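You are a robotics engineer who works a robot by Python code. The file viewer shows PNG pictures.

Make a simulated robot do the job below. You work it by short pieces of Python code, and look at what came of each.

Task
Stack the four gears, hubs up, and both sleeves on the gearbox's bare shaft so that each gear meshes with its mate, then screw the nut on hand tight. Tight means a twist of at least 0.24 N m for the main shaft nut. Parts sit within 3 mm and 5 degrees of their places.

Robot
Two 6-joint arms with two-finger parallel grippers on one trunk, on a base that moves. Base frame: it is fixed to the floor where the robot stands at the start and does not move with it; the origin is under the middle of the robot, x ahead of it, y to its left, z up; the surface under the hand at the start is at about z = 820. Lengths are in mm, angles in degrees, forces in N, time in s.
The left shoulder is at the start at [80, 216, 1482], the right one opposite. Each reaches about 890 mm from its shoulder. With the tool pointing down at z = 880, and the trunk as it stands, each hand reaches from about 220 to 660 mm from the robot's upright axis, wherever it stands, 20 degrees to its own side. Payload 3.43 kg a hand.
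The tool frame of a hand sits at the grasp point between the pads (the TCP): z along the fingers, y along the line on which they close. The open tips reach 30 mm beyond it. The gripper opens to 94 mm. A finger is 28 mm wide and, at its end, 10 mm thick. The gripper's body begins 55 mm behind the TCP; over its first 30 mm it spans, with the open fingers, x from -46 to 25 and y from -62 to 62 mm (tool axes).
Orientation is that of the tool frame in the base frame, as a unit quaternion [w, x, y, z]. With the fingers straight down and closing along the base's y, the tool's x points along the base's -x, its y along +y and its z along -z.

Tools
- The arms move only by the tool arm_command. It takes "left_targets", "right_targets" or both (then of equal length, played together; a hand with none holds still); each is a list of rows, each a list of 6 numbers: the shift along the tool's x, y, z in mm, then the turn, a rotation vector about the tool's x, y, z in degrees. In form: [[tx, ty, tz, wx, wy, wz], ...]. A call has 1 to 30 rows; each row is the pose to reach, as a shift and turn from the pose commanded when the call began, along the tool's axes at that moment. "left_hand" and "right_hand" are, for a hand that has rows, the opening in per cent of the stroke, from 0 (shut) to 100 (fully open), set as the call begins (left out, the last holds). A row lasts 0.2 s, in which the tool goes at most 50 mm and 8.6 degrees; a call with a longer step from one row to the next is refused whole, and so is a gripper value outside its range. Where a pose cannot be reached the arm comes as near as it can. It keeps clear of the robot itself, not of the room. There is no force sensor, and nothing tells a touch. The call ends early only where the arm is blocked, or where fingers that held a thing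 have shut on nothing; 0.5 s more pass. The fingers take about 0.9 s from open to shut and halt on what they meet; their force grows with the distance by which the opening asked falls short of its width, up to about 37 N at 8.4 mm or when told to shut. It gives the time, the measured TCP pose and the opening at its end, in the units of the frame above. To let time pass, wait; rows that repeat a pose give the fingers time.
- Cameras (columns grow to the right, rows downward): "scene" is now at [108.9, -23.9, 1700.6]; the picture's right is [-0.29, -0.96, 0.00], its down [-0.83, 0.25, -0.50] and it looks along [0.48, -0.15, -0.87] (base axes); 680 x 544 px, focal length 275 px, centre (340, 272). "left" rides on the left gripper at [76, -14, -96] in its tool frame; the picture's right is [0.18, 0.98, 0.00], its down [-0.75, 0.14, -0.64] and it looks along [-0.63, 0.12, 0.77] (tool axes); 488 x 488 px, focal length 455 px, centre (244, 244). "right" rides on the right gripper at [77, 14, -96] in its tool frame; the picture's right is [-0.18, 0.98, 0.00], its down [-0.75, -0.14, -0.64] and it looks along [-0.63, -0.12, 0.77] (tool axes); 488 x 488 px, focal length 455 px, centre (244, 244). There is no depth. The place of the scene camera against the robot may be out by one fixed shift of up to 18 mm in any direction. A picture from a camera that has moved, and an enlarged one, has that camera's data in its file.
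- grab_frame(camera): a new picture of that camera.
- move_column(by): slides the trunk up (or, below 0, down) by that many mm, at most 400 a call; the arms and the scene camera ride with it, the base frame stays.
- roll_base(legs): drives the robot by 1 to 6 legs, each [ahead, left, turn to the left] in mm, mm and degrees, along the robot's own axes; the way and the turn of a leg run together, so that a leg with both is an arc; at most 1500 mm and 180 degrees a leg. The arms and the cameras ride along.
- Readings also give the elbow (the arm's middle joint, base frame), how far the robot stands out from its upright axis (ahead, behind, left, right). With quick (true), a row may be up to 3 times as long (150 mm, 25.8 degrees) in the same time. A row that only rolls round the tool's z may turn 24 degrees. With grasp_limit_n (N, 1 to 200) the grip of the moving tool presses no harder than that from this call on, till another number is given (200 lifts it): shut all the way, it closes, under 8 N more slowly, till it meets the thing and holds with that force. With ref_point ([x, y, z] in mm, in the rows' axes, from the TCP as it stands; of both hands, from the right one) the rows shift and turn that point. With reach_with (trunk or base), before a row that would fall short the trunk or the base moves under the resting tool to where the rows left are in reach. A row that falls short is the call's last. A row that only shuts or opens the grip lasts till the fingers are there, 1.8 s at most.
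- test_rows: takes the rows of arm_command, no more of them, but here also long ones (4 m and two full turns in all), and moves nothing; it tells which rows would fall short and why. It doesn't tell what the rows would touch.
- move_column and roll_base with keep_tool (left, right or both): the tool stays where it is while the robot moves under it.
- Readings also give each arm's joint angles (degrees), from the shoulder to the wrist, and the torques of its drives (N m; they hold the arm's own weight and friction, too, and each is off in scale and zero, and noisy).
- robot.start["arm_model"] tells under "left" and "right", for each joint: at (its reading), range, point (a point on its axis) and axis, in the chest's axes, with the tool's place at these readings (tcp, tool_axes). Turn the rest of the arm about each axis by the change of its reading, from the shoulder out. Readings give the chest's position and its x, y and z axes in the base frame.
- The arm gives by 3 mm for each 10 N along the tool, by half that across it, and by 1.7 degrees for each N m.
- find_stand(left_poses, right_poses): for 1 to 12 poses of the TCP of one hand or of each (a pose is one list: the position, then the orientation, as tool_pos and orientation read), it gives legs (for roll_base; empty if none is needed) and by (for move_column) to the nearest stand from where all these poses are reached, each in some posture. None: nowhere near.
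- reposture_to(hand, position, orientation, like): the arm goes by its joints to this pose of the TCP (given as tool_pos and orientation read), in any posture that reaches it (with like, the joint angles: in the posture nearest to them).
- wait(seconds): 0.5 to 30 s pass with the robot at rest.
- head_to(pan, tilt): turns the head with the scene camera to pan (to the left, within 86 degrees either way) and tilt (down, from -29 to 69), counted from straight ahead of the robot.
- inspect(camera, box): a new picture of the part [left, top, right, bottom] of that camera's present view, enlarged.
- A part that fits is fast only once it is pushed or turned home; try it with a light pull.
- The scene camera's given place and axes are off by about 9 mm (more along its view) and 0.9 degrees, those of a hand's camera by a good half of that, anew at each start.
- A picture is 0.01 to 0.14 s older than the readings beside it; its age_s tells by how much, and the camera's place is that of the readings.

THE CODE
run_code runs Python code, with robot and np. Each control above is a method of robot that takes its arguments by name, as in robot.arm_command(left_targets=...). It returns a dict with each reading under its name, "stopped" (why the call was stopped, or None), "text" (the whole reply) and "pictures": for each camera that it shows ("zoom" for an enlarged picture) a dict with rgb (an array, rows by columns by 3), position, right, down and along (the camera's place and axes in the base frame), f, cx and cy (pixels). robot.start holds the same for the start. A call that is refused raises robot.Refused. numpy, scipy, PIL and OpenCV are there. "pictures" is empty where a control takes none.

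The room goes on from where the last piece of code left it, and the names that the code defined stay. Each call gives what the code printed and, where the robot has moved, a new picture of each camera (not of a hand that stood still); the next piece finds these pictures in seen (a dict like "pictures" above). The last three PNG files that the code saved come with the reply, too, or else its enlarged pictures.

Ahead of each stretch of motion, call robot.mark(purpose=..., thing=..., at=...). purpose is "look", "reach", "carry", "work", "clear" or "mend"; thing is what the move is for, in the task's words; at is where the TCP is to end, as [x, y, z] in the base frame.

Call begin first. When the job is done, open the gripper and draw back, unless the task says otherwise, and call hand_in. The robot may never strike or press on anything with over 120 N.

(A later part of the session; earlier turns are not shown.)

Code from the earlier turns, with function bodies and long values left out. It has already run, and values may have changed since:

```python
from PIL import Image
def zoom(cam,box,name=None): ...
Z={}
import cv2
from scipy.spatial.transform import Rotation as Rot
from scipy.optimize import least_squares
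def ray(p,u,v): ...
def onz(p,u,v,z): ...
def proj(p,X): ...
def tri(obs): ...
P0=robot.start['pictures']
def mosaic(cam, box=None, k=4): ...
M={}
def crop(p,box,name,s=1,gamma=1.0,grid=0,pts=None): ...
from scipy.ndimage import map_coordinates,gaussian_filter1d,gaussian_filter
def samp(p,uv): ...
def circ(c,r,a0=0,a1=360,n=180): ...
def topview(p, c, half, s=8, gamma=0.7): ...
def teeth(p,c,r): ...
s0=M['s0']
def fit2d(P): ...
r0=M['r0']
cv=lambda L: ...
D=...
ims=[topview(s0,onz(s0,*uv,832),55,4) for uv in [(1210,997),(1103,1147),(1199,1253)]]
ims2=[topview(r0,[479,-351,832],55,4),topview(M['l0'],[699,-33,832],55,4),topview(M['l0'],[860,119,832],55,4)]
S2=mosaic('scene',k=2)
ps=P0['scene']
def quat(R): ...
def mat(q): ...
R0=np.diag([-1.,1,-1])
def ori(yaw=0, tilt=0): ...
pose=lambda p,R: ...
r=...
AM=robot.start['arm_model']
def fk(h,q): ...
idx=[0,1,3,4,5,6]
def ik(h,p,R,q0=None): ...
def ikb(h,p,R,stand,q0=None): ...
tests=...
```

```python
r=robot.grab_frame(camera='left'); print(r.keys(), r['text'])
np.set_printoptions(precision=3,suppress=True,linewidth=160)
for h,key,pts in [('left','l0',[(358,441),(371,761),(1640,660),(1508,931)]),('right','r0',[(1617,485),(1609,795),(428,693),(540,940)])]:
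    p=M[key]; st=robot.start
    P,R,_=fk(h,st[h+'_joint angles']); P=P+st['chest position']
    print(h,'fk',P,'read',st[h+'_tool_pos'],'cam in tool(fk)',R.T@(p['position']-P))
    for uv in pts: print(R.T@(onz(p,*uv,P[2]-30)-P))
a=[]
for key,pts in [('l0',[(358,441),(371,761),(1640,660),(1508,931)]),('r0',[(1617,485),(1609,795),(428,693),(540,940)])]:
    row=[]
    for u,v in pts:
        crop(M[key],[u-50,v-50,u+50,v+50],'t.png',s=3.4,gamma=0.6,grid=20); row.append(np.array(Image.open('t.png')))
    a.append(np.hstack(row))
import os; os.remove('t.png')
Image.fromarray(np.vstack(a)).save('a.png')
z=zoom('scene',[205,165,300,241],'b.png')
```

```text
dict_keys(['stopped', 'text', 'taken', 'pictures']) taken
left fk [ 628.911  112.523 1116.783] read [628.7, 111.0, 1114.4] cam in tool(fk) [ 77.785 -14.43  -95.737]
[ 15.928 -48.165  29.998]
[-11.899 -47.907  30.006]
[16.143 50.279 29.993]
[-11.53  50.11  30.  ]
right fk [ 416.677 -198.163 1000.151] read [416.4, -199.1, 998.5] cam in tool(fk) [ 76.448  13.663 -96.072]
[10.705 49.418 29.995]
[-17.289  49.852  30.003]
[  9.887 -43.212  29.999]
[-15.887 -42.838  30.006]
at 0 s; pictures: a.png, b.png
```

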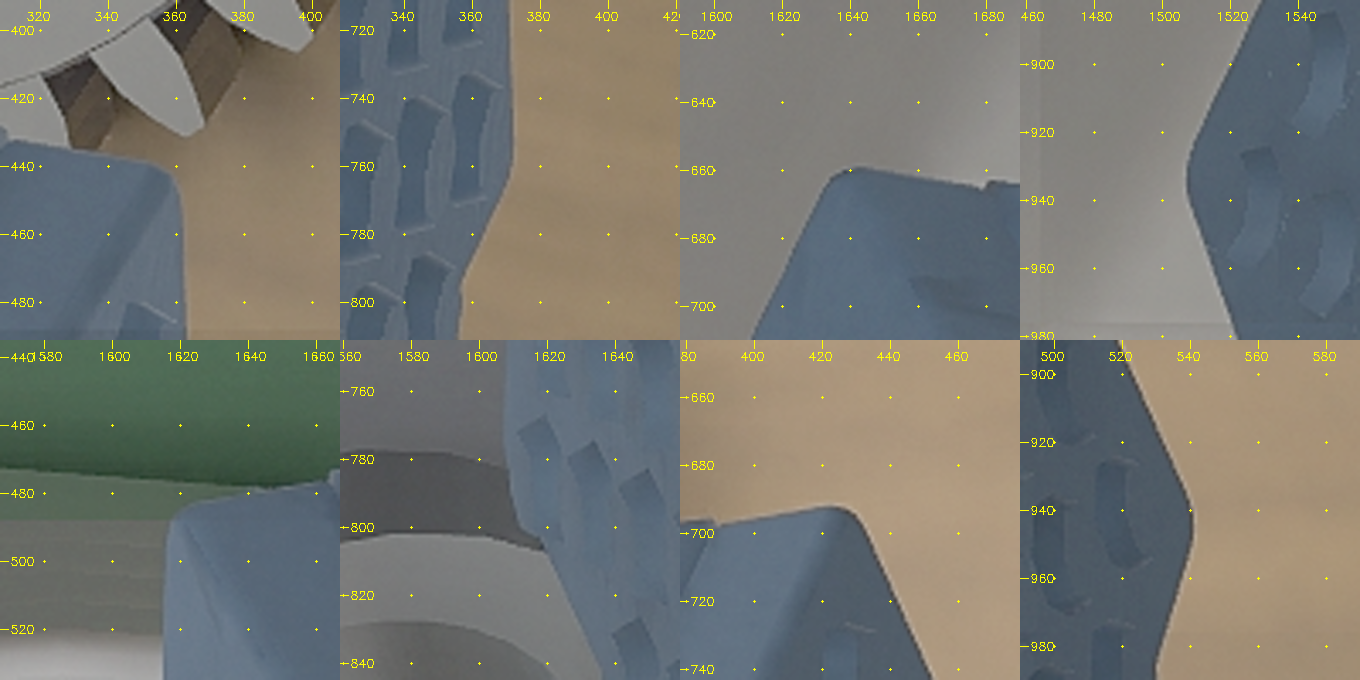

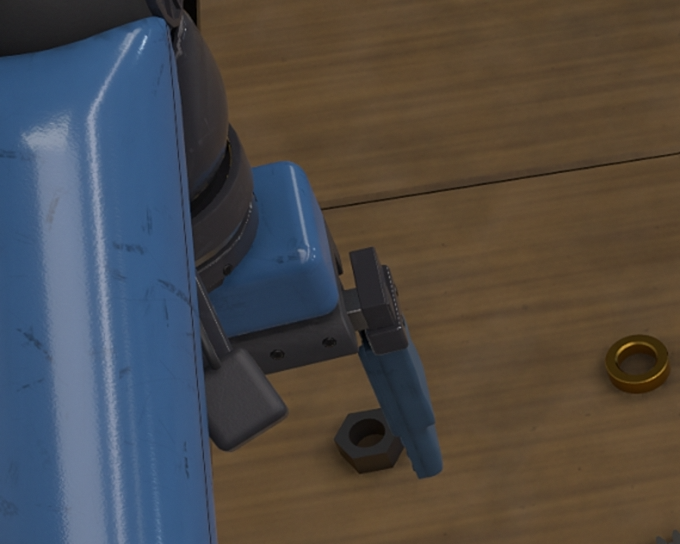

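```python
from scipy.spatial.transform import Slerp
from scipy.interpolate import PchipInterpolator
cmd={'left':(np.array([627.8,111.8,1116.0]),R0.copy()),'right':(np.array([416.3,-198.7,999.7]),R0.copy())}
LOG=[]; last=robot.start
def dense(h,wps,n=400):
    Ps=np.array([cmd[h][0]]+[np.array(w[0],float) for w in wps]); Rs=Rot.from_matrix([cmd[h][1]]+[w[1] for w in wps])
    d=np.maximum(np.linalg.norm(np.diff(Ps,axis=0),axis=1)/45,np.degrees((Rs[:-1].inv()*Rs[1:]).magnitude())/8.2)+1e-6
    s=np.r_[0,np.cumsum(d)]; t=np.linspace(0,s[-1],n); t[-1]=s[-1]
    P=PchipInterpolator(s,Ps)(t); return P,Slerp(s,Rs)(t)
def prof(n,ramp=2.0):
    v=np.minimum(1,np.minimum((np.arange(n)+1)/(ramp+0.5),(n-np.arange(n))/(ramp+1))); return np.cumsum(v)/v.sum(),v.max()/v.sum()
def plan(paths,v=45,w=8.2,nmin=1):
    D={}
    for h,wps in paths.items():
        P,Q=dense(h,wps); c=np.maximum(np.linalg.norm(np.diff(P,axis=0),axis=1)/v,np.degrees((Q[:-1].inv()*Q[1:]).magnitude())/w)+1e-9
        D[h]=(P,Q,np.r_[0,np.cumsum(c)])
    L=max(d[2][-1] for d in D.values()); n=nmin
    while prof(n)[1]*L>1: n+=1
    out={}
    for h,(P,Q,s) in D.items():
        t=np.minimum(prof(n)[0]*s[-1],s[-1]); out[h]=(np.stack([np.interp(t,s,P[:,i]) for i in range(3)],1),Slerp(s,Q)(t).as_matrix())
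    return out
def torows(h,P,Q):
    p0,Rc=cmd[h]; return [[round(float(a),4) for a in np.r_[Rc.T@(p-p0),np.degrees(Rot.from_matrix(Rc.T@q).as_rotvec())]] for p,q in zip(P,Q)]
def report(r,hs):
    print('t',r['time_s'],'stopped',r['stopped'],'chest',r['chest position'],'trunk',r['trunk travel left (down, up)'])
    for h in hs:
        print(h,'cmd',cmd[h][0].round(2),'read-cmd',(np.array(r[h+'_tool_pos'])-cmd[h][0]).round(2),'rot',np.degrees(Rot.from_matrix(mat(r[h+'_orientation'])@cmd[h][1].T).as_rotvec()).round(2),'w',r[h+'_width'])
        P,R,_=fk(h,r[h+'_joint angles']); print('   fk-cmd',(P+[0,0,1509-r['trunk travel left (down, up)'][1]]+BASE-cmd[h][0]).round(2),np.degrees(Rot.from_matrix(R@cmd[h][1].T).as_rotvec()).round(2),'q',r[h+'_joint angles'],'tq',r[h+'_joint torques'])
        if h in r.get('pictures',{}): print('   cam in cmd tool',(cmd[h][1].T@(r['pictures'][h]['position']-cmd[h][0])).round(2))
BASE=np.zeros(3)
def send(pl,**kw):
    global last
    args={h+'_targets':torows(h,*pl[h]) for h in pl}
    r=robot.arm_command(**args,**kw); last=r
    for h in pl: cmd[h]=(np.array(pl[h][0][-1]),np.array(pl[h][1][-1]))
    LOG.append(({k:v for k,v in r.items() if k!='pictures'},dict(cmd),{h:{a:b for a,b in p.items() if a!='rgb'} for h,p in r['pictures'].items()}))
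    report(r,pl.keys())
    if r['stopped']: print(r['text'])
    return r
def go(v=45,w=8.2,nmin=1,left=None,right=None,test=False,**kw):
    paths={h:p for h,p in (('left',left),('right',right)) if p}
    pl=plan(paths,v,w,nmin)
    if test:
        print(len(list(pl.values())[0][0]),'rows',robot.test_rows(**{h+'_targets':torows(h,*pl[h]) for h in pl})['text']); return pl
    return send(pl,**kw)
def snap(h,key,box=(0,0,488,366)):
    p=mosaic(h,list(box)); p['cmd']=cmd[h]; p['h']=h; p['read']={k:v for k,v in last.items() if k!='pictures'}; M[key]=p; return p
for k,h in (('l0','left'),('r0','right')): M[k]['cmd']=cmd[h]; M[k]['h']=h; M[k]['read']={k:v for k,v in last.items() if k!='pictures'}
go(left=[([535,85,1020],ori(42,17)),([445,56,915],ori(85,35))],right=[([440,-340,975],ori(22)),([492,-485,905],ori(45))],test=True)
robot.mark(purpose='reach',thing='smallest gear (left hand) and tall sleeve (right hand)',at=[445,56,865])
r=go(left=[([535,85,1020],ori(42,17))],right=[([440,-340,975],ori(22))])
print(r['text'])
```

```text
13 rows left hand would fall short: row 2, 3, 4, 5 (row 2: joint 5 at its end (1 is at the shoulder); short by 18.0 mm and 6.0 degrees; another posture of the arm reaches the last pose; with reach_with the robot looks for a place from which the rows are in reach)
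t 1.1 stopped None chest [1.4, 0.4, 1481.8] trunk [-813.0, 27.0]
left cmd [ 535.   85. 1020.] read-cmd [80.7 23.3 82.8] rot [  5.53 -14.51 -36.51] w 93.8
   fk-cmd [81.17 22.72 82.66] [  5.46 -14.51 -36.44] q [-10.9, 36.8, 0.0, 76.8, 1.4, -115.1, 16.7] tq [0.87, 19.5, 1.02, 6.55, 0.31, -0.01, -0.05]
right cmd [ 440. -340.  975.] read-cmd [-20.4 114.5  19.6] rot [  0.09   0.13 -17.87] w 94.0
   fk-cmd [-20.09 113.75  20.23] [ -0.01   0.08 -18.  ] q [1.8, -0.9, 0.0, 112.2, 0.0, -111.4, -5.8] tq [-0.68, 9.22, 1.47, 7.19, -0.12, -0.11, 0.01]
time_s: 1.1
left_tool_pos: [615.7, 108.3, 1102.8]
left_orientation: [-0.015, -0.045, 0.999, -0.007]
left_width: 93.8
left_joint angles: [-10.9, 36.8, 0.0, 76.8, 1.4, -115.1, 16.7]
left_joint torques: [0.87, 19.5, 1.02, 6.55, 0.31, -0.01, -0.05]
left_elbow: [322.4, 169.3, 1215.6]
left hand out of reach, approached as far as the arm can: row 2 (row 2: joint 5 at its end (1 is at the shoulder); short by 9.0 mm and 3.0 degrees)
right_tool_pos: [419.6, -225.5, 994.6]
right_orientation: [-0.001, -0.036, 0.999, 0.001]
right_width: 94.0
right_joint angles: [1.8, -0.9, 0.0, 112.2, 0.0, -111.4, -5.8]
right_joint torques: [-0.68, 9.22, 1.47, 7.19, -0.12, -0.11, 0.01]
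right_elbow: [112.2, -217.7, 1117.5]
left joints allow a turn about the tool's z of: [190.0, -150.0]
right joints allow a turn about the tool's z of: [170.0, -160.0]
trunk travel left (down, up): [-813.0, 27.0]
robot x, y, heading: [3.2, -3.8, 0.1]
stands out: [669.0, 332.0, 304.0, 305.0]
chest position: [1.4, 0.4, 1481.8]
chest axes: [[1.0, 0.0, -0.0003], [0.0, 1.0, 0.0], [0.0003, 0.0, 1.0]]
head pan, tilt: [-16.9, 60.0]
at 1 s; pictures: scene, right, left
```

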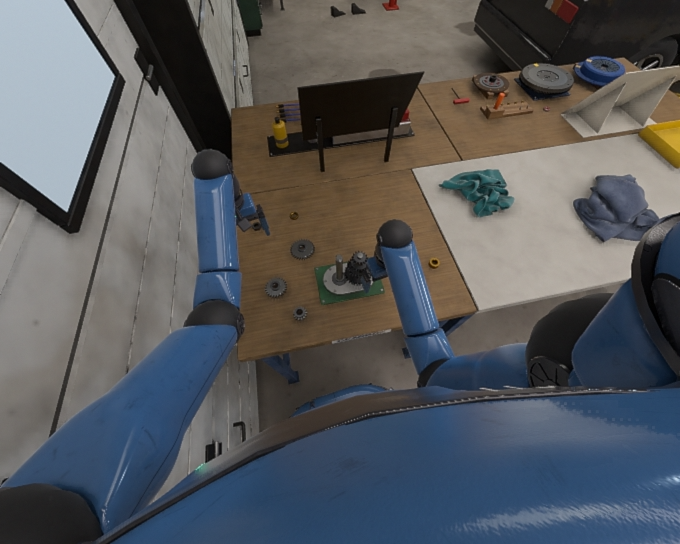

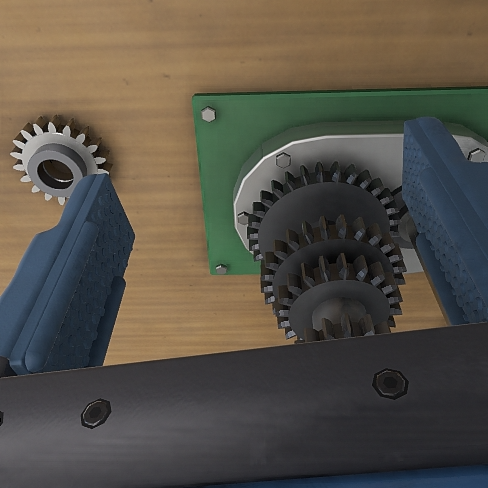

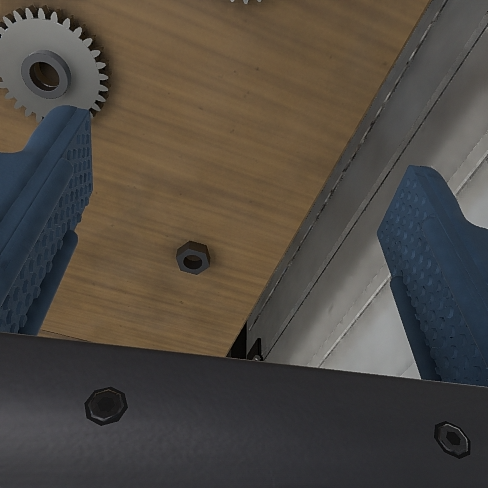

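```python
cmd={'left':(np.array([627.8,111.8,1116.0]),R0.copy()),'right':(np.array([416.3,-198.7,999.7]),R0.copy())}
pl=plan(dict(left=[([535,85,1020],ori(42,17))],right=[([440,-340,975],ori(22))]))
print(pl['right'][0][1],quat(pl['right'][1][1]),pl['left'][0][1],quat(pl['left'][1][1]))
cmd['right']=(pl['right'][0][1],pl['right'][1][1])
P,R,_=fk('left',last['left_joint angles']); print(P+[0,0,1482])
cmd['left']=(np.array([616.0,108.0,1102.7]),Rot.from_matrix(R).as_matrix())
report(last,['left','right'])
def check(pl):
    t=robot.test_rows(**{h+'_targets':torows(h,*pl[h]) for h in pl})['text']; return t
def go(v=45,w=8.2,nmin=1,left=None,right=None,test=False,**kw):
    paths={h:p for h,p in (('left',left),('right',right)) if p}
    pl=plan(paths,v,w,nmin); t=check(pl)
    if test or 'would fall short' in t:
        print('NOT MOVED',len(list(pl.values())[0][0]),'rows',t)
        for h in pl:
            q=last[h+'_joint angles']
            for p,R in zip(*pl[h]):
                q,e=ikb(h,p,R,STAND(),q); print(h,p.round(0),q.round(0),round(e,1))
        if not test: raise RuntimeError('short')
        return pl
    return send(pl,**kw)
def STAND(): return (BASE[0],BASE[1],0,1509-last['trunk travel left (down, up)'][1])
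_=go(left=[([565,85,990],ori(45,0)),([520,70,965],ori(70,18))],right=[([440,-340,965],ori(22))],test=True)
snap('right','r1');snap('left','l1')
M['s1']=mosaic('scene',[170,136,510,408])
Z['gb1']=zoom('scene',[322,245,382,293],'a.png')
crop(Z['gb1'],[0,0,680,544],'a.png',s=1.6,gamma=0.6,grid=50)
```

```text
[ 420.887 -226.048  994.919] [np.float64(0.0), np.float64(-0.03715007216462617), np.float64(0.9993096978105251), np.float64(0.0)] [ 609.839  106.613 1097.419] [np.float64(-0.027385798838896167), np.float64(-0.07034026637539315), np.float64(0.9970916476962951), np.float64(-0.010512423244966887)]
[ 616.174  107.722 1102.664]
t 1.1 stopped None chest [1.4, 0.4, 1481.8] trunk [-813.0, 27.0]
left cmd [ 616.   108.  1102.7] read-cmd [-0.3  0.3  0.1] rot [ 0.08 -0.02 -0.06] w 93.8
   fk-cmd [ 0.17 -0.28 -0.04] [ 0. -0.  0.] q [-10.9, 36.8, 0.0, 76.8, 1.4, -115.1, 16.7] tq [0.87, 19.5, 1.02, 6.55, 0.31, -0.01, -0.05]
right cmd [ 420.89 -226.05  994.92] read-cmd [-1.29  0.55 -0.32] rot [ 0.11  0.12 -0.13] w 94.0
   fk-cmd [-0.98 -0.2   0.31] [ 0.    0.08 -0.26] q [1.8, -0.9, 0.0, 112.2, 0.0, -111.4, -5.8] tq [-0.68, 9.22, 1.47, 7.19, -0.12, -0.11, 0.01]
NOT MOVED 11 rows every row is in reach
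left [ 612.  106. 1091.] [ -11.   36.    0.   77.    1. -114.   20.] 0.0
left [ 605.  102. 1068.] [ -12.   33.    0.   77.    1. -111.   27.] 0.0
left [ 595.   98. 1042.] [ -13.   31.    0.   76.    1. -108.   35.] 0.0
left [ 585.   93. 1020.] [ -13.   28.    0.   76.    1. -105.   43.] 0.0
left [ 575.   89. 1002.] [ -14.   26.    0.   76.    0. -103.   52.] 0.0
left [565.  85. 990.] [ -15.   24.    0.   77.    0. -102.   60.] 0.0
left [554.  81. 981.] [ -14.   23.    0.   77.    4. -102.   66.] 0.0
left [543.  77. 973.] [ -13.   22.    0.   77.    9. -101.   72.] 0.0
left [532.  74. 967.] [ -12.   20.    0.   78.   14. -101.   78.] 0.0
left [524.  71. 965.] [ -11.   19.    0.   79.   17. -101.   82.] 0.0
left [520.  70. 965.] [ -11.   19.    0.   80.   18. -101.   84.] 0.0
right [ 422. -231.  994.] [   3.   -1.    0.  112.    0. -111.   -8.] 0.0
right [ 423. -241.  991.] [   4.   -0.    0.  111.    0. -110.  -11.] 0.0
right [ 425. -253.  988.] [   6.   -0.    0.  110.    0. -110.  -15.] 0.0
right [ 428. -266.  985.] [   8.    0.    0.  109.    0. -109.  -19.] 0.0
right [ 430. -278.  981.] [  10.    1.    0.  108.    0. -109.  -22.] 0.0
right [ 432. -290.  978.] [  12.    1.    0.  106.    0. -108.  -26.] 0.0
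right [ 434. -303.  975.] [  14.    2.    0.  105.   -0. -107.  -30.] 0.0
right [ 436. -315.  972.] [  16.    3.    0.  104.   -0. -106.  -34.] 0.0
right [ 438. -328.  968.] [  17.    4.    0.  102.   -0. -106.  -37.] 0.0
right [ 439. -336.  966.] [  19.    4.    0.  101.   -0. -105.  -40.] 0.0
right [ 440. -340.  965.] [  19.    4.    0.  101.   -0. -105.  -41.] 0.0
at 1 s; pictures: scene, a.png
```

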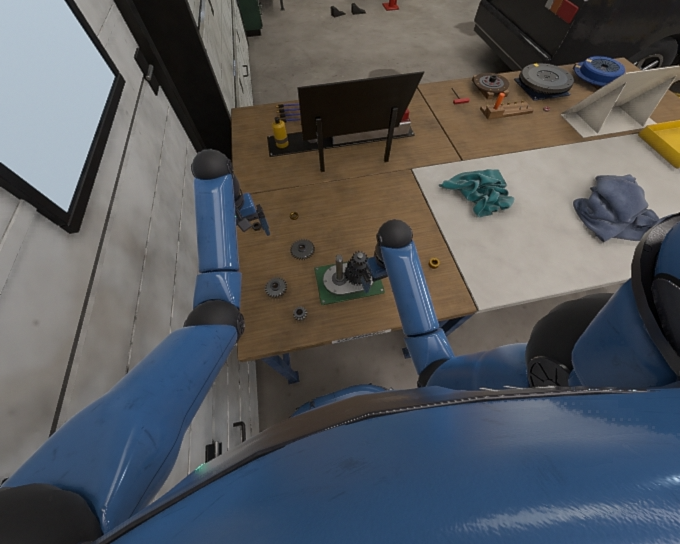

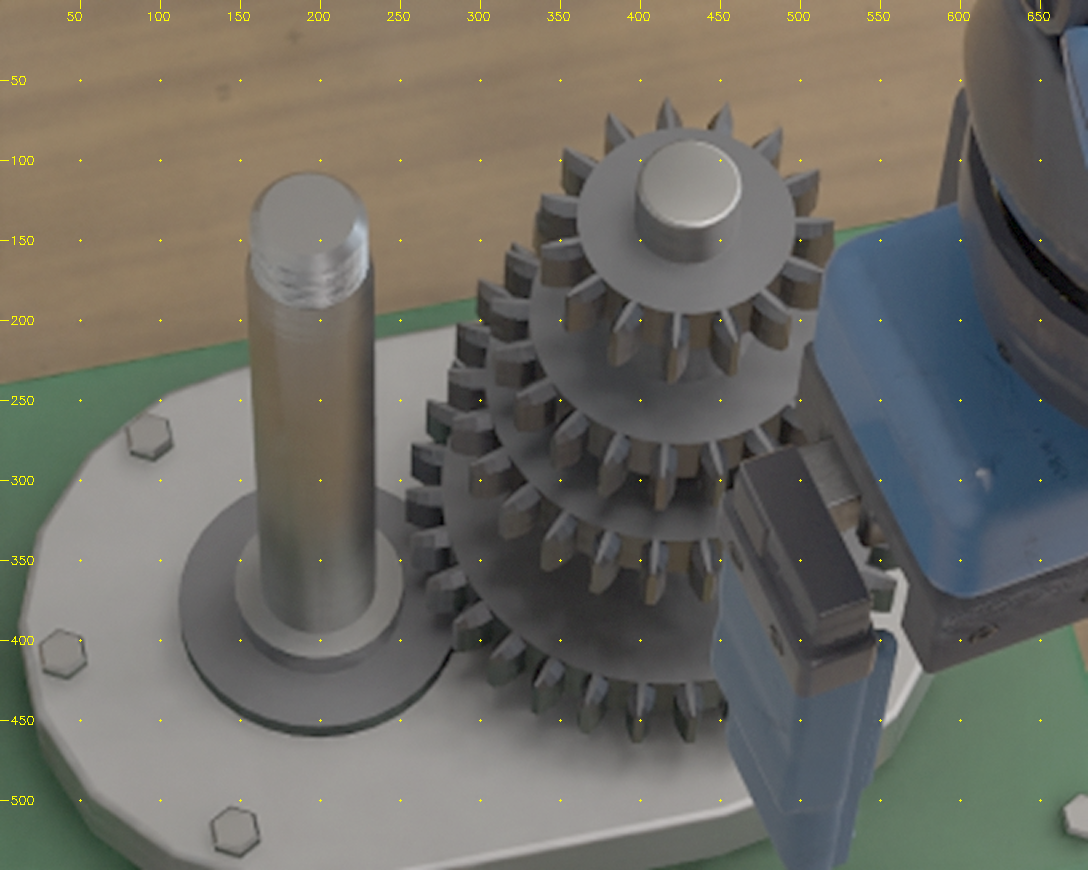

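```python
r=go(left=[([565,85,990],ori(45,0)),([520,70,965],ori(70,18))],right=[([440,-340,965],ori(22))])
snap('right','r2');snap('left','l2')
M['s2']=mosaic('scene',[170,136,510,408])
```

```text
t 3.7 stopped None chest [1.1, 0.5, 1481.8] trunk [-813.0, 27.0]
left cmd [520.  70. 965.] read-cmd [ 1.3 -0.3  0. ] rot [0.07 0.33 0.26] w 93.8
   fk-cmd [ 2.26 -0.8   1.01] [0.03 0.17 0.22] q [-10.6, 19.0, 0.0, 79.3, 18.1, -100.9, 83.9] tq [0.43, 15.14, 0.72, 6.61, 0.59, -0.04, -0.09]
right cmd [ 440. -340.  965.] read-cmd [0.8 0.9 1.1] rot [-0.11 -0.02  0.15] w 94.0
   fk-cmd [-0.04 -0.27  1.91] [-0.04 -0.11  0.1 ] q [19.1, 4.4, 0.0, 100.9, 0.0, -105.2, -41.2] tq [0.09, 11.49, 1.35, 6.88, -0.12, -0.15, -0.07]
at 4 s; pictures: scene, right, left, 114_zoom.png, 115_zoom.png, 116_zoom.png
```

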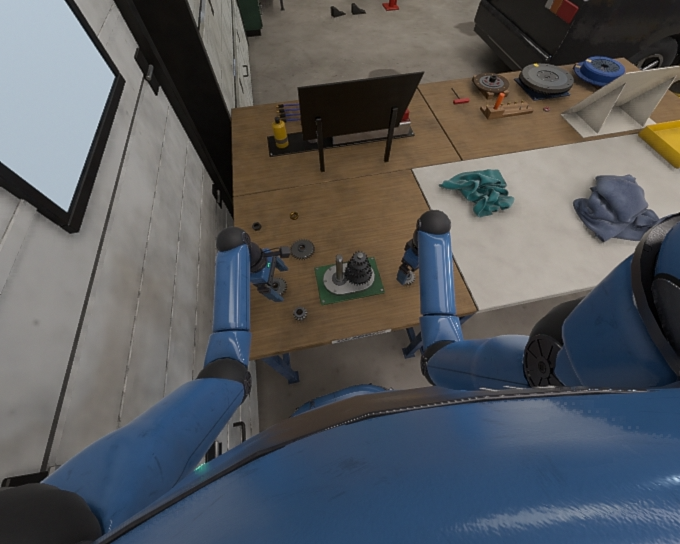

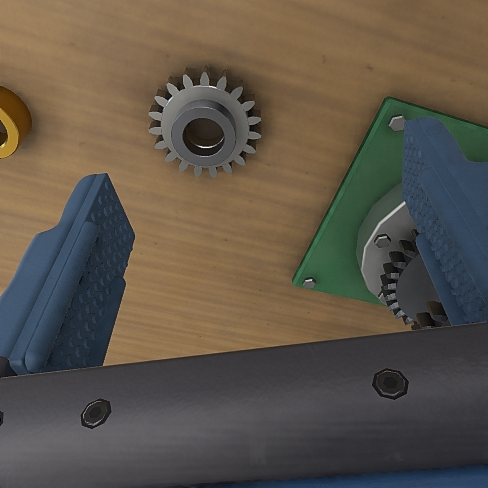

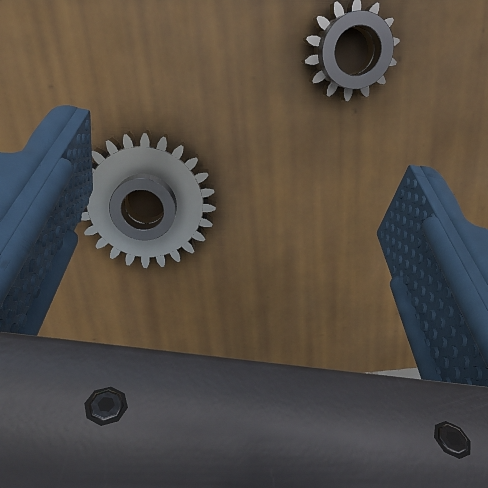

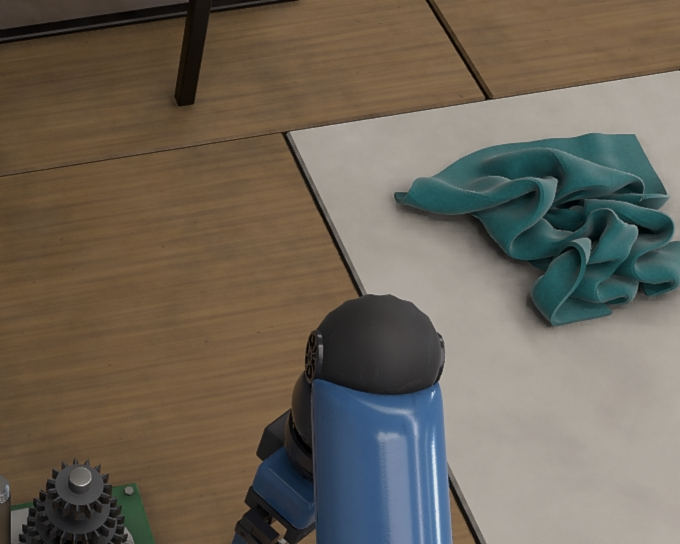

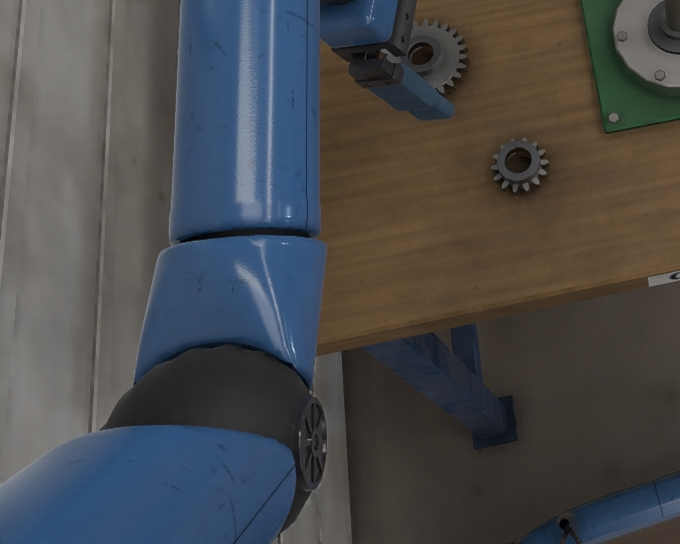

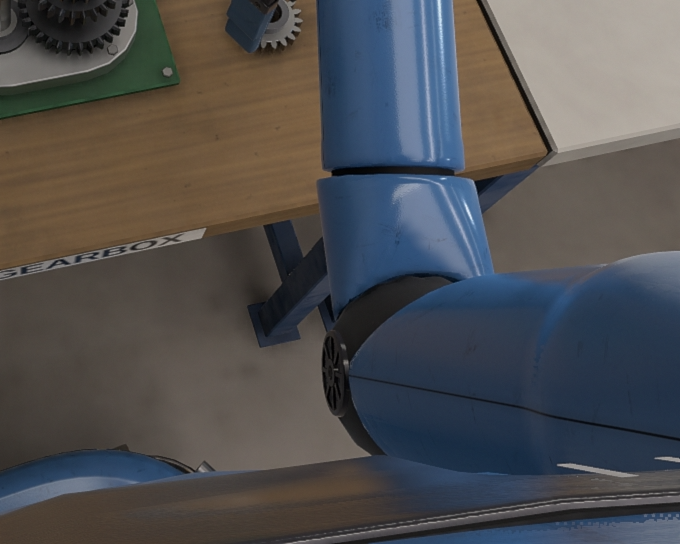

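```python
def Rc(p): 
    U,_,V=np.linalg.svd(np.stack([p['right'],p['down'],p['along']],1)); return U@V
def fkpose(p):
    h=p['h']; P,R,_=fk(h,p['read'][h+'_joint angles']); C=np.array(p['read']['chest axes']).T; return C@P+p['read']['chest position'],C@R
for k in ['l0','l1','l2','r0','r1','r2']:
    p=M[k];h=p['h']; out=[]
    for P,R in (p['cmd'],fkpose(p),(np.array(p['read'][h+'_tool_pos']),mat(p['read'][h+'_orientation']))):
        out+= [(R.T@(p['position']-P)).round(2),Rot.from_matrix(R.T@Rc(p)).as_euler('ZYX',degrees=True).round(2)]
    print(k,*out)
def edgepts(p,X,Nrm,rng=1.5,step=None,sig=1.2,thr=2.0):
    # X: Nx3 model points, Nrm: Nx3 search directions (mm). returns image points of strongest colour edge
    a=proj(p,X); b=proj(p,X+Nrm*rng); L=np.linalg.norm(b-a,axis=1); n=int(max(8,np.median(L)*2)); t=np.linspace(-1,1,2*n+1)
    uv=a[:,None]+(b-a)[:,None]*t[None,:,None]
    tang=np.gradient(a,axis=0); tang/=np.linalg.norm(tang,axis=1)[:,None]+1e-9
    v=sum(samp(p,uv+tang[:,None]*k) for k in (-1.5,-0.5,0.5,1.5))/4
    g=np.linalg.norm(gaussian_filter1d(v,sig*2,axis=1,order=1,mode='nearest'),axis=2)
    i=np.clip(g.argmax(1),1,2*n-1); j=np.arange(len(X)); d=(g[j,i-1]-g[j,i+1])/(2*(g[j,i-1]-2*g[j,i]+g[j,i+1])-1e-9)
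    tt=(i+np.clip(d,-1,1)-n)/n; q=a+(b-a)*tt[:,None]; H,W=p['rgb'].shape[:2]
    ok=(g[j,i]>thr*0.5)&(np.abs(tt)<0.93)&(q[:,0]>5)&(q[:,1]>5)&(q[:,0]<W-5)&(q[:,1]<H-5)
    return q,ok
def onzs(p,q,z):
    d=np.array(p['along'])+np.outer((q[:,0]-p['cx'])/p['f'],p['right'])+np.outer((q[:,1]-p['cy'])/p['f'],p['down'])
    return p['position']+d*((z-p['position'][2])/d[:,2])[:,None]
rs=np.random.RandomState(0)
def fitcirc(p,c,r,rng=2.0,a0=0,a1=360,tol=None,thr=2.0,rtol=0.12):
    c=np.array(c,float); r00=r
    px=np.linalg.norm(c-p['position'])/p['f']; tol=tol or max(0.08,0.7*px)
    for it,rg in enumerate((rng,max(rng/2,4*px),max(0.4,4*px))):
        X=circ(c,r,a0,a1,160); q,ok=edgepts(p,X,(X-c)/r,rg,thr=thr); q=q[ok]; P=onzs(p,q,c[2]); best=None
        for _ in range(250):
            cc,rr,_e=fit2d(P[rs.choice(len(P),3,replace=False)])
            if not abs(rr/r00-1)<rtol: continue
            inl=np.abs(np.linalg.norm(P[:,:2]-cc,axis=1)-rr)<tol
            if best is None or inl.sum()>best.sum(): best=inl
        cc,r,e=fit2d(P[best]); c[:2]=cc
    return dict(c=c,r=r,q=q[best],n=int(best.sum()))
OB={}
def obs(key,name,uv,z,r,**kw):
    p=M[key]; f=fitcirc(p,onz(p,*uv,z),r,**kw); OB[key,name]=f['q']; print(key,name,f['c'].round(2),round(f['r'],2),f['n']); return f
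def sheet(items,name='a.png',S=330,cols=4):
    ims=[]
    for key,names in items:
        Q=[OB[key,n] for n in names]; A=np.vstack(Q); c=(A.max(0)+A.min(0))/2; hw=int((A.max(0)-A.min(0)).max()*0.65)
        l,t=max(0,int(c[0]-hw)),max(0,int(c[1]-hw)); crop(M[key],[l,t,l+2*hw,t+2*hw],'/tmp/t.png',s=S/(2*hw),gamma=0.7,pts=[q[::2] for q in Q])
        im=cv2.resize(np.array(Image.open('/tmp/t.png')),(S,S)); cv2.putText(im,key+' '+names[0],(4,14),0,0.5,(255,255,0),1); ims.append(im)
    while len(ims)%cols: ims.append(ims[0]*0)
    Image.fromarray(np.vstack([np.hstack(ims[i:i+cols]) for i in range(0,len(ims),cols)])).save(name)
it=[]
for key,g,uv in [('l0','g29',(194,250)),('l1','g29',(177,300)),('l2','g24',(572,832)),('l2','g14',(1432,198)),('r0','g19',(142,768)),('r1','g19',(222,692)),('r2','g19',(814,537)),('s0','g29',(1208,987)),('s0','g24',(1100,1141)),('s0','g14',(1198,1248))]:
    f=obs(key,g+'_b',uv,842,11,rng=2); f=obs(key,g+'_h',proj(M[key],f['c']),842,f['r']*1.55,rng=1.2,thr=1); it.append((key,[g+'_b',g+'_h']))
sheet(it)
```

```text
l0 [ 76.7 -13.7 -96.5] [ 79.34   0.01 -39.84] [ 77.73 -14.43 -95.85] [ 79.34   0.01 -39.84] [ 77.6 -12.9 -98.1] [ 79.34   0.01 -39.84]
l1 [ 75.77 -14.09 -95.5 ] [ 79.45  -0.02 -40.09] [ 77.28 -14.08 -95.85] [ 79.45  -0.03 -40.11] [ 75.43 -14.36 -95.46] [ 79.39  -0.1  -40.05]
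l2 [ 75.49 -16.33 -96.6 ] [ 79.13   0.08 -40.04] [ 76.18 -12.64 -95.65] [ 79.4   -0.03 -40.05] [ 75.82 -14.16 -96.54] [ 79.47  -0.16 -40.04]
r0 [ 76.1  14.2 -96.5] [100.49  -0.02 -39.87] [ 76.37  13.66 -96.14] [100.5   -0.02 -39.86] [ 76.23  14.45 -97.7 ] [100.38  -0.02 -39.87]
r1 [ 76.08  15.04 -94.38] [100.76  -0.   -39.78] [ 76.6   14.53 -94.26] [100.51   0.01 -39.88] [ 75.05  14.42 -94.53] [100.63  -0.1  -39.91]
r2 [ 75.43  14.84 -97.1 ] [100.42  -0.1  -39.96] [ 76.25  15.   -95.6 ] [100.52  -0.04 -39.87] [ 76.51  14.31 -96.  ] [100.57   0.01 -39.96]
l0 g29_b [699.29 -32.12 842.  ] 11.34 160
l0 g29_h [699.46 -32.21 842.  ] 17.55 127
l1 g29_b [700.49 -32.22 842.  ] 11.34 155
l1 g29_h [700.67 -32.25 842.  ] 17.61 124
l2 g24_b [574.19  93.84 842.  ] 11.43 125
l2 g24_h [574.27  93.92 842.  ] 17.75 138
l2 g14_b [451.35  34.12 842.  ] 11.71 124
l2 g14_h [451.37  34.11 842.  ] 17.5 107
r0 g19_b [ 480.41 -351.92  842.  ] 11.12 120
r0 g19_h [ 480.32 -351.57  842.  ] 17.14 90
r1 g19_b [ 478.91 -351.09  842.  ] 10.91 117
r1 g19_h [ 478.85 -351.23  842.  ] 16.85 78
r2 g19_b [ 477.8  -353.38  842.  ] 11.03 129
r2 g19_h [ 477.94 -353.33  842.  ] 17.14 115
s0 g29_b [728.8  -61.74 842.  ] 11.17 135
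s0 g29_h [729.85 -61.56 842.  ] 17.38 120
s0 g24_b [596.55  65.5  842.  ] 11.14 160
s0 g24_h [596.77  65.56 842.  ] 17.97 117
s0 g14_b [474.14   5.74 842.  ] 11.23 160
s0 g14_h [474.09   5.54 842.  ] 17.67 107
at 4 s; pictures: t.png, a.png
```

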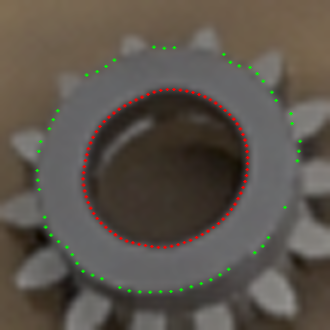

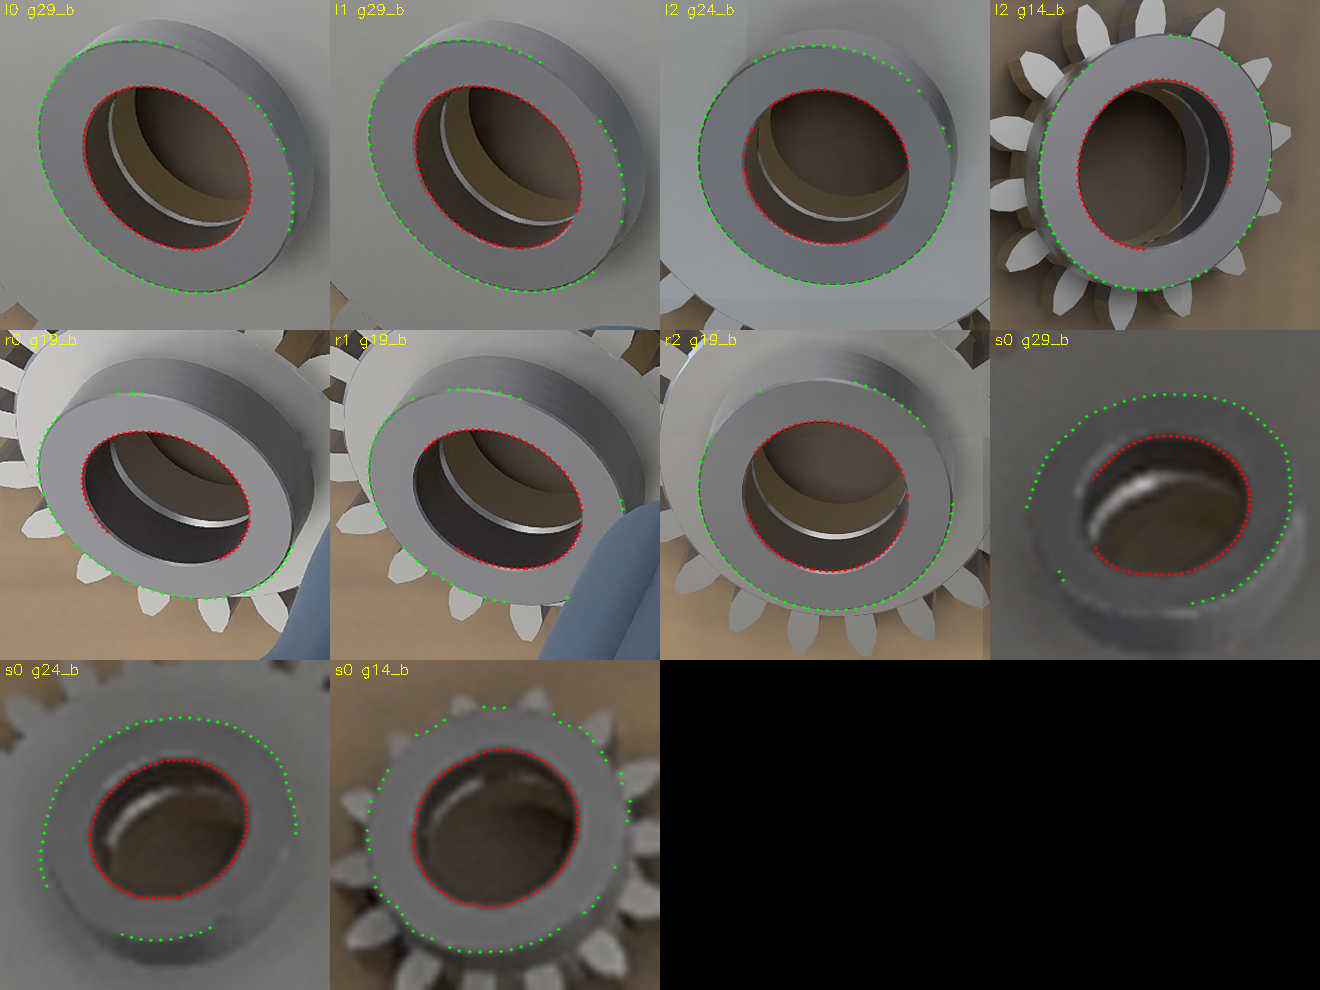

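```python
it=[]
for key,g,r in [('l0','g29',39.9),('l1','g29',39.9),('l2','g24',32.8),('r0','g19',24.6),('r1','g19',24.5),('r2','g19',24.6)]:
    p=M[key]; c,_,_=fit2d(onzs(p,OB[key,g+'_b'],842))
    f=obs(key,g+'_d',proj(p,[*c,832]),832,r,rng=2.0,thr=1,rtol=0.04); it.append((key,[g+'_d']))
for key in ('r0','r1'):
    p=M[key]
    for n,z,r,a in [('L1',877,39.75,(95,265)),('L2',917,32.25,(95,265)),('L3',939,24.9,(90,270))]:
        f=obs(key,n,proj(p,[522.3,-188.3,z]),z,r,rng=2.0,a0=a[0],a1=a[1],thr=1,rtol=0.04)
    it.append((key,['L1','L2','L3']))
p=M['r0']; obs('r0','col',proj(p,[526,-126,865]),865,14.3,a0=185,a1=330,thr=1); it.append(('r0',['col']))
M['sg']=zoom('scene',[310,240,400,312])
crop(M['sg'],[0,0,680,544],'b.png',s=2,gamma=0.6,grid=50)
crop(M['r1'],[700,300,1952,1450],'c.png',s=1,gamma=0.6,grid=100)
sheet(it)
```

```text
l0 g29_d [699.07 -31.96 832.  ] 39.76 74
l1 g29_d [700.34 -32.02 832.  ] 39.83 57
l2 g24_d [574.29  93.95 832.  ] 32.16 91
r0 g19_d [ 480.29 -351.6   832.  ] 24.08 63
r1 g19_d [ 478.76 -351.1   832.  ] 23.82 55
r2 g19_d [ 477.71 -353.37  832.  ] 24.08 70
r0 L1 [ 522.1 -188.   877. ] 39.64 118
r0 L2 [ 522.62 -188.32  917.  ] 32.43 111
r0 L3 [ 521.88 -188.46  939.  ] 25.15 125
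r1 L1 [ 520.33 -188.98  877.  ] 39.32 118
r1 L2 [ 520.67 -189.25  917.  ] 32.26 114
r1 L3 [ 519.61 -189.55  939.  ] 24.92 132
r0 col [ 527.86 -124.55  865.  ] 15.32 157
at 4 s; pictures: c.png, t.png, a.png
```

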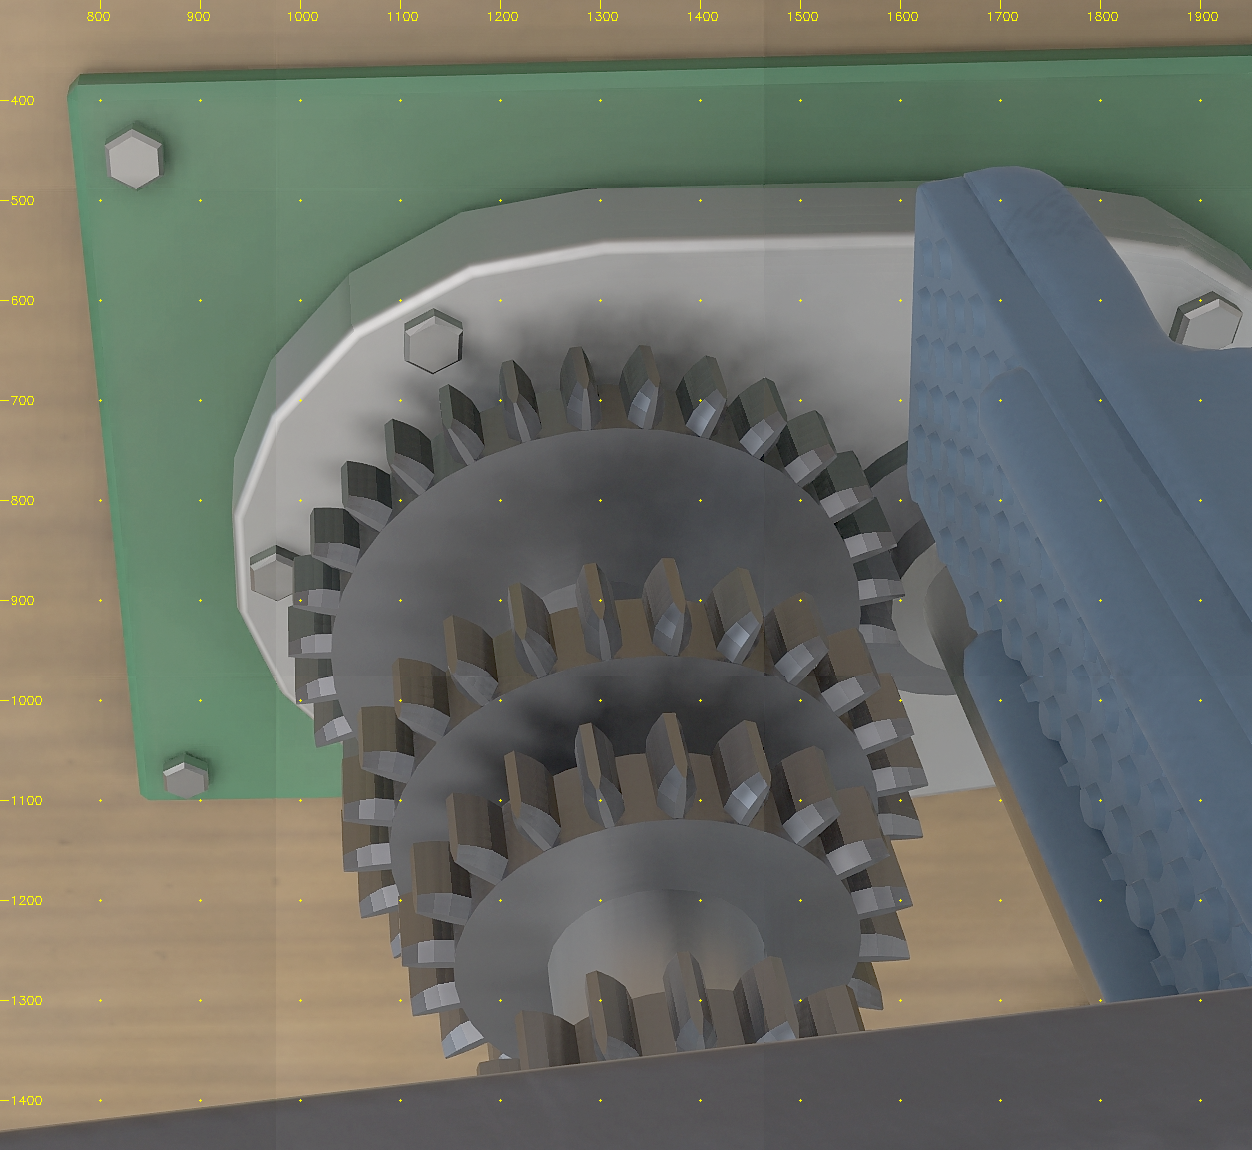

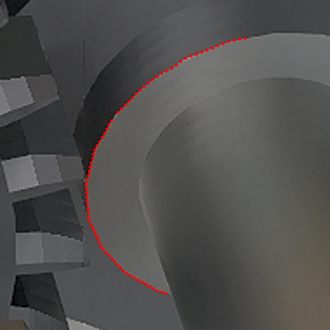

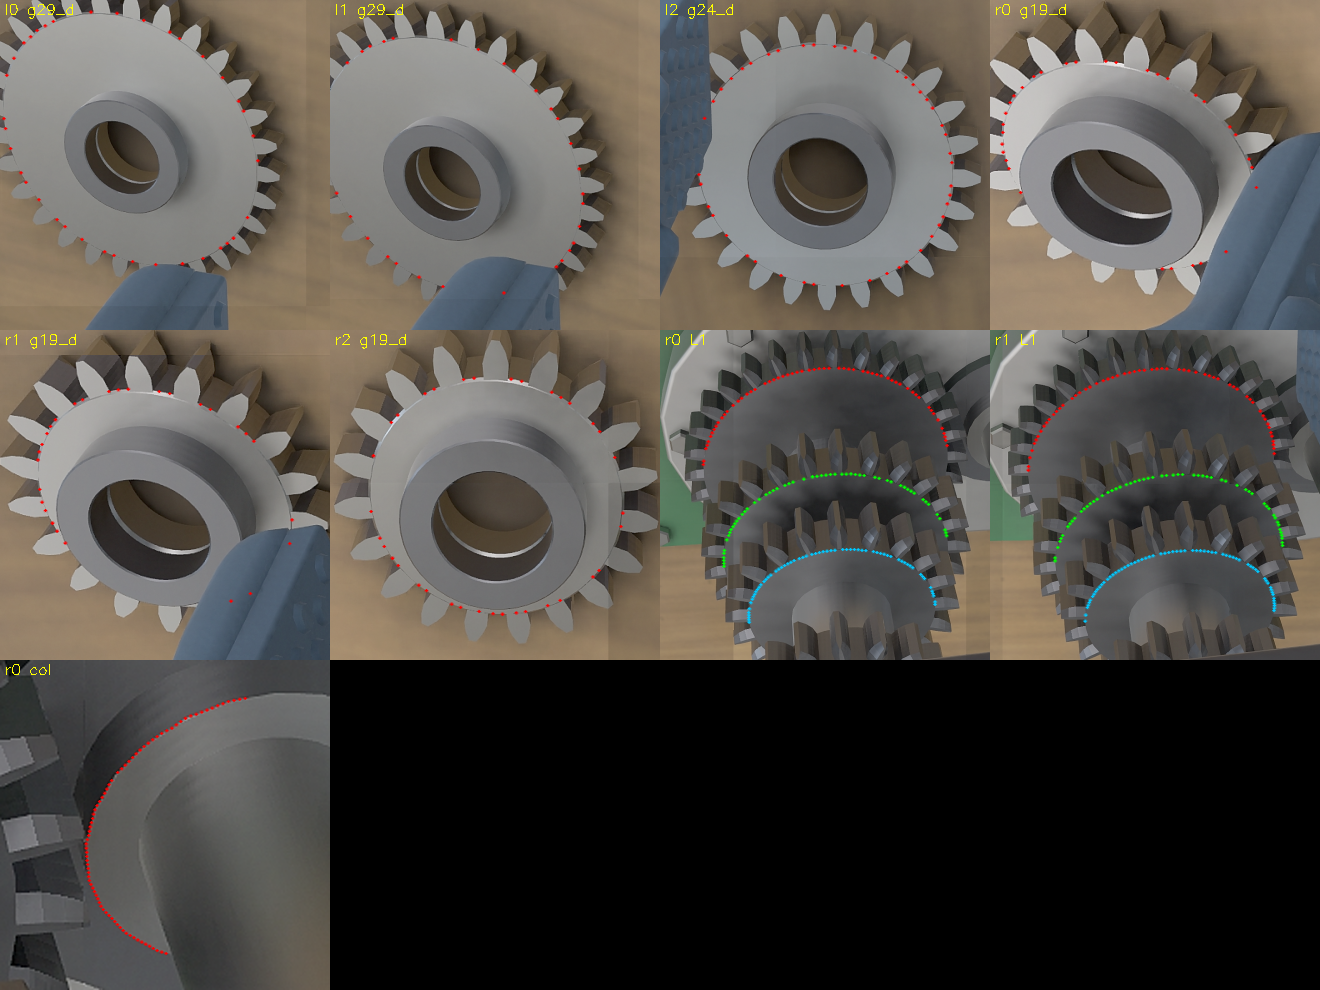

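```python
def crop(p,box,name=None,s=1,gamma=1.0,grid=0,pts=None):
    l,t,r,b=[int(a) for a in box]; l=max(l,0); t=max(t,0)
    im=p['rgb'][t:b,l:r]
    if gamma!=1: im=(255*(im/255.)**gamma).astype(np.uint8)
    im=np.ascontiguousarray(cv2.resize(im,None,fx=s,fy=s,interpolation=cv2.INTER_CUBIC if s>=1 else cv2.INTER_AREA))
    if grid:
        for x in range((l//grid+1)*grid,r,grid):
            cv2.putText(im,str(x),(int((x-l)*s)-14,12),0,0.4,(255,255,0),1)
            for y in range((t//grid+1)*grid,b,grid): cv2.circle(im,(int((x-l)*s),int((y-t)*s)),1,(255,255,0),-1)
        for y in range((t//grid+1)*grid,b,grid): cv2.putText(im,str(y),(2,int((y-t)*s)+4),0,0.4,(255,255,0),1)
    if pts is not None:
        cols=[(255,0,0),(0,255,0),(0,200,255),(255,0,255),(255,255,0),(255,128,0)]
        for i,P in enumerate(pts):
            for q in np.atleast_2d(P):
                if np.all(np.isfinite(q)) and np.abs(q).max()<1e5:
                    cv2.circle(im,(int(round(((q[0]-l)*s-0.5)*16)),int(round(((q[1]-t)*s-0.5)*16))),14,cols[i%6],-1,cv2.LINE_AA,4)
    if name: Image.fromarray(im).save(name)
    return im
def tile(ims,name='a.png',S=330,cols=4):
    ims=[cv2.resize(i,(S,S)) for i in ims]; cols=min(cols,len(ims))
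    while len(ims)%cols: ims.append(ims[0]*0)
    Image.fromarray(np.vstack([np.hstack(ims[i:i+cols]) for i in range(0,len(ims),cols)])).save(name)
def sheet(items,name='a.png',S=330,cols=4):
    ims=[]
    for key,names in items:
        Q=[OB[key,n] for n in names]; A=np.vstack(Q); c=(A.max(0)+A.min(0))/2; hw=int((A.max(0)-A.min(0)).max()*0.7)
        l,t=max(0,int(c[0]-hw)),max(0,int(c[1]-hw)); im=crop(M[key],[l,t,l+2*hw,t+2*hw],s=S/(2*hw),gamma=0.7,pts=[q[::2] for q in Q])
        cv2.putText(im,key+' '+names[0],(4,14),0,0.5,(255,255,0),1); ims.append(im)
    tile(ims,name,S,cols)
crop(M['sg'],[0,0,680,544],'a.png',s=2,gamma=0.6,grid=50)
crop(M['r2'],[1100,300,1952,1400],'b.png',s=1,gamma=0.6,grid=100)
tile([crop(M[k],[u-100,v-100,u+100,v+100],s=1.65,gamma=0.5,grid=50) for k,u,v in [('l2',422,1622),('l2',1810,1758),('r2',385,1655),('r2',1562,1534)]] if False else [crop(M[k],[u-100,v-100,u+100,v+100],s=1.65,gamma=0.5,grid=50) for k,u,v in [('l0',422,1622),('l0',1810,1758),('r0',385,1655),('r0',1562,1534)]],'c.png')
for k in ('s0','s1','s2','sg'): print(M[k]['position'],M[k]['along'])
```

```text
[ 108.9  -23.9 1700.6] [ 0.478 -0.145 -0.866]
[ 109.   -23.8 1700.6] [ 0.478 -0.145 -0.866]
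[ 108.7  -23.8 1700.6] [ 0.478 -0.145 -0.866]
[ 108.7  -23.8 1700.6] [ 0.478 -0.145 -0.866]
at 4 s; pictures: a.png, b.png, c.png
```

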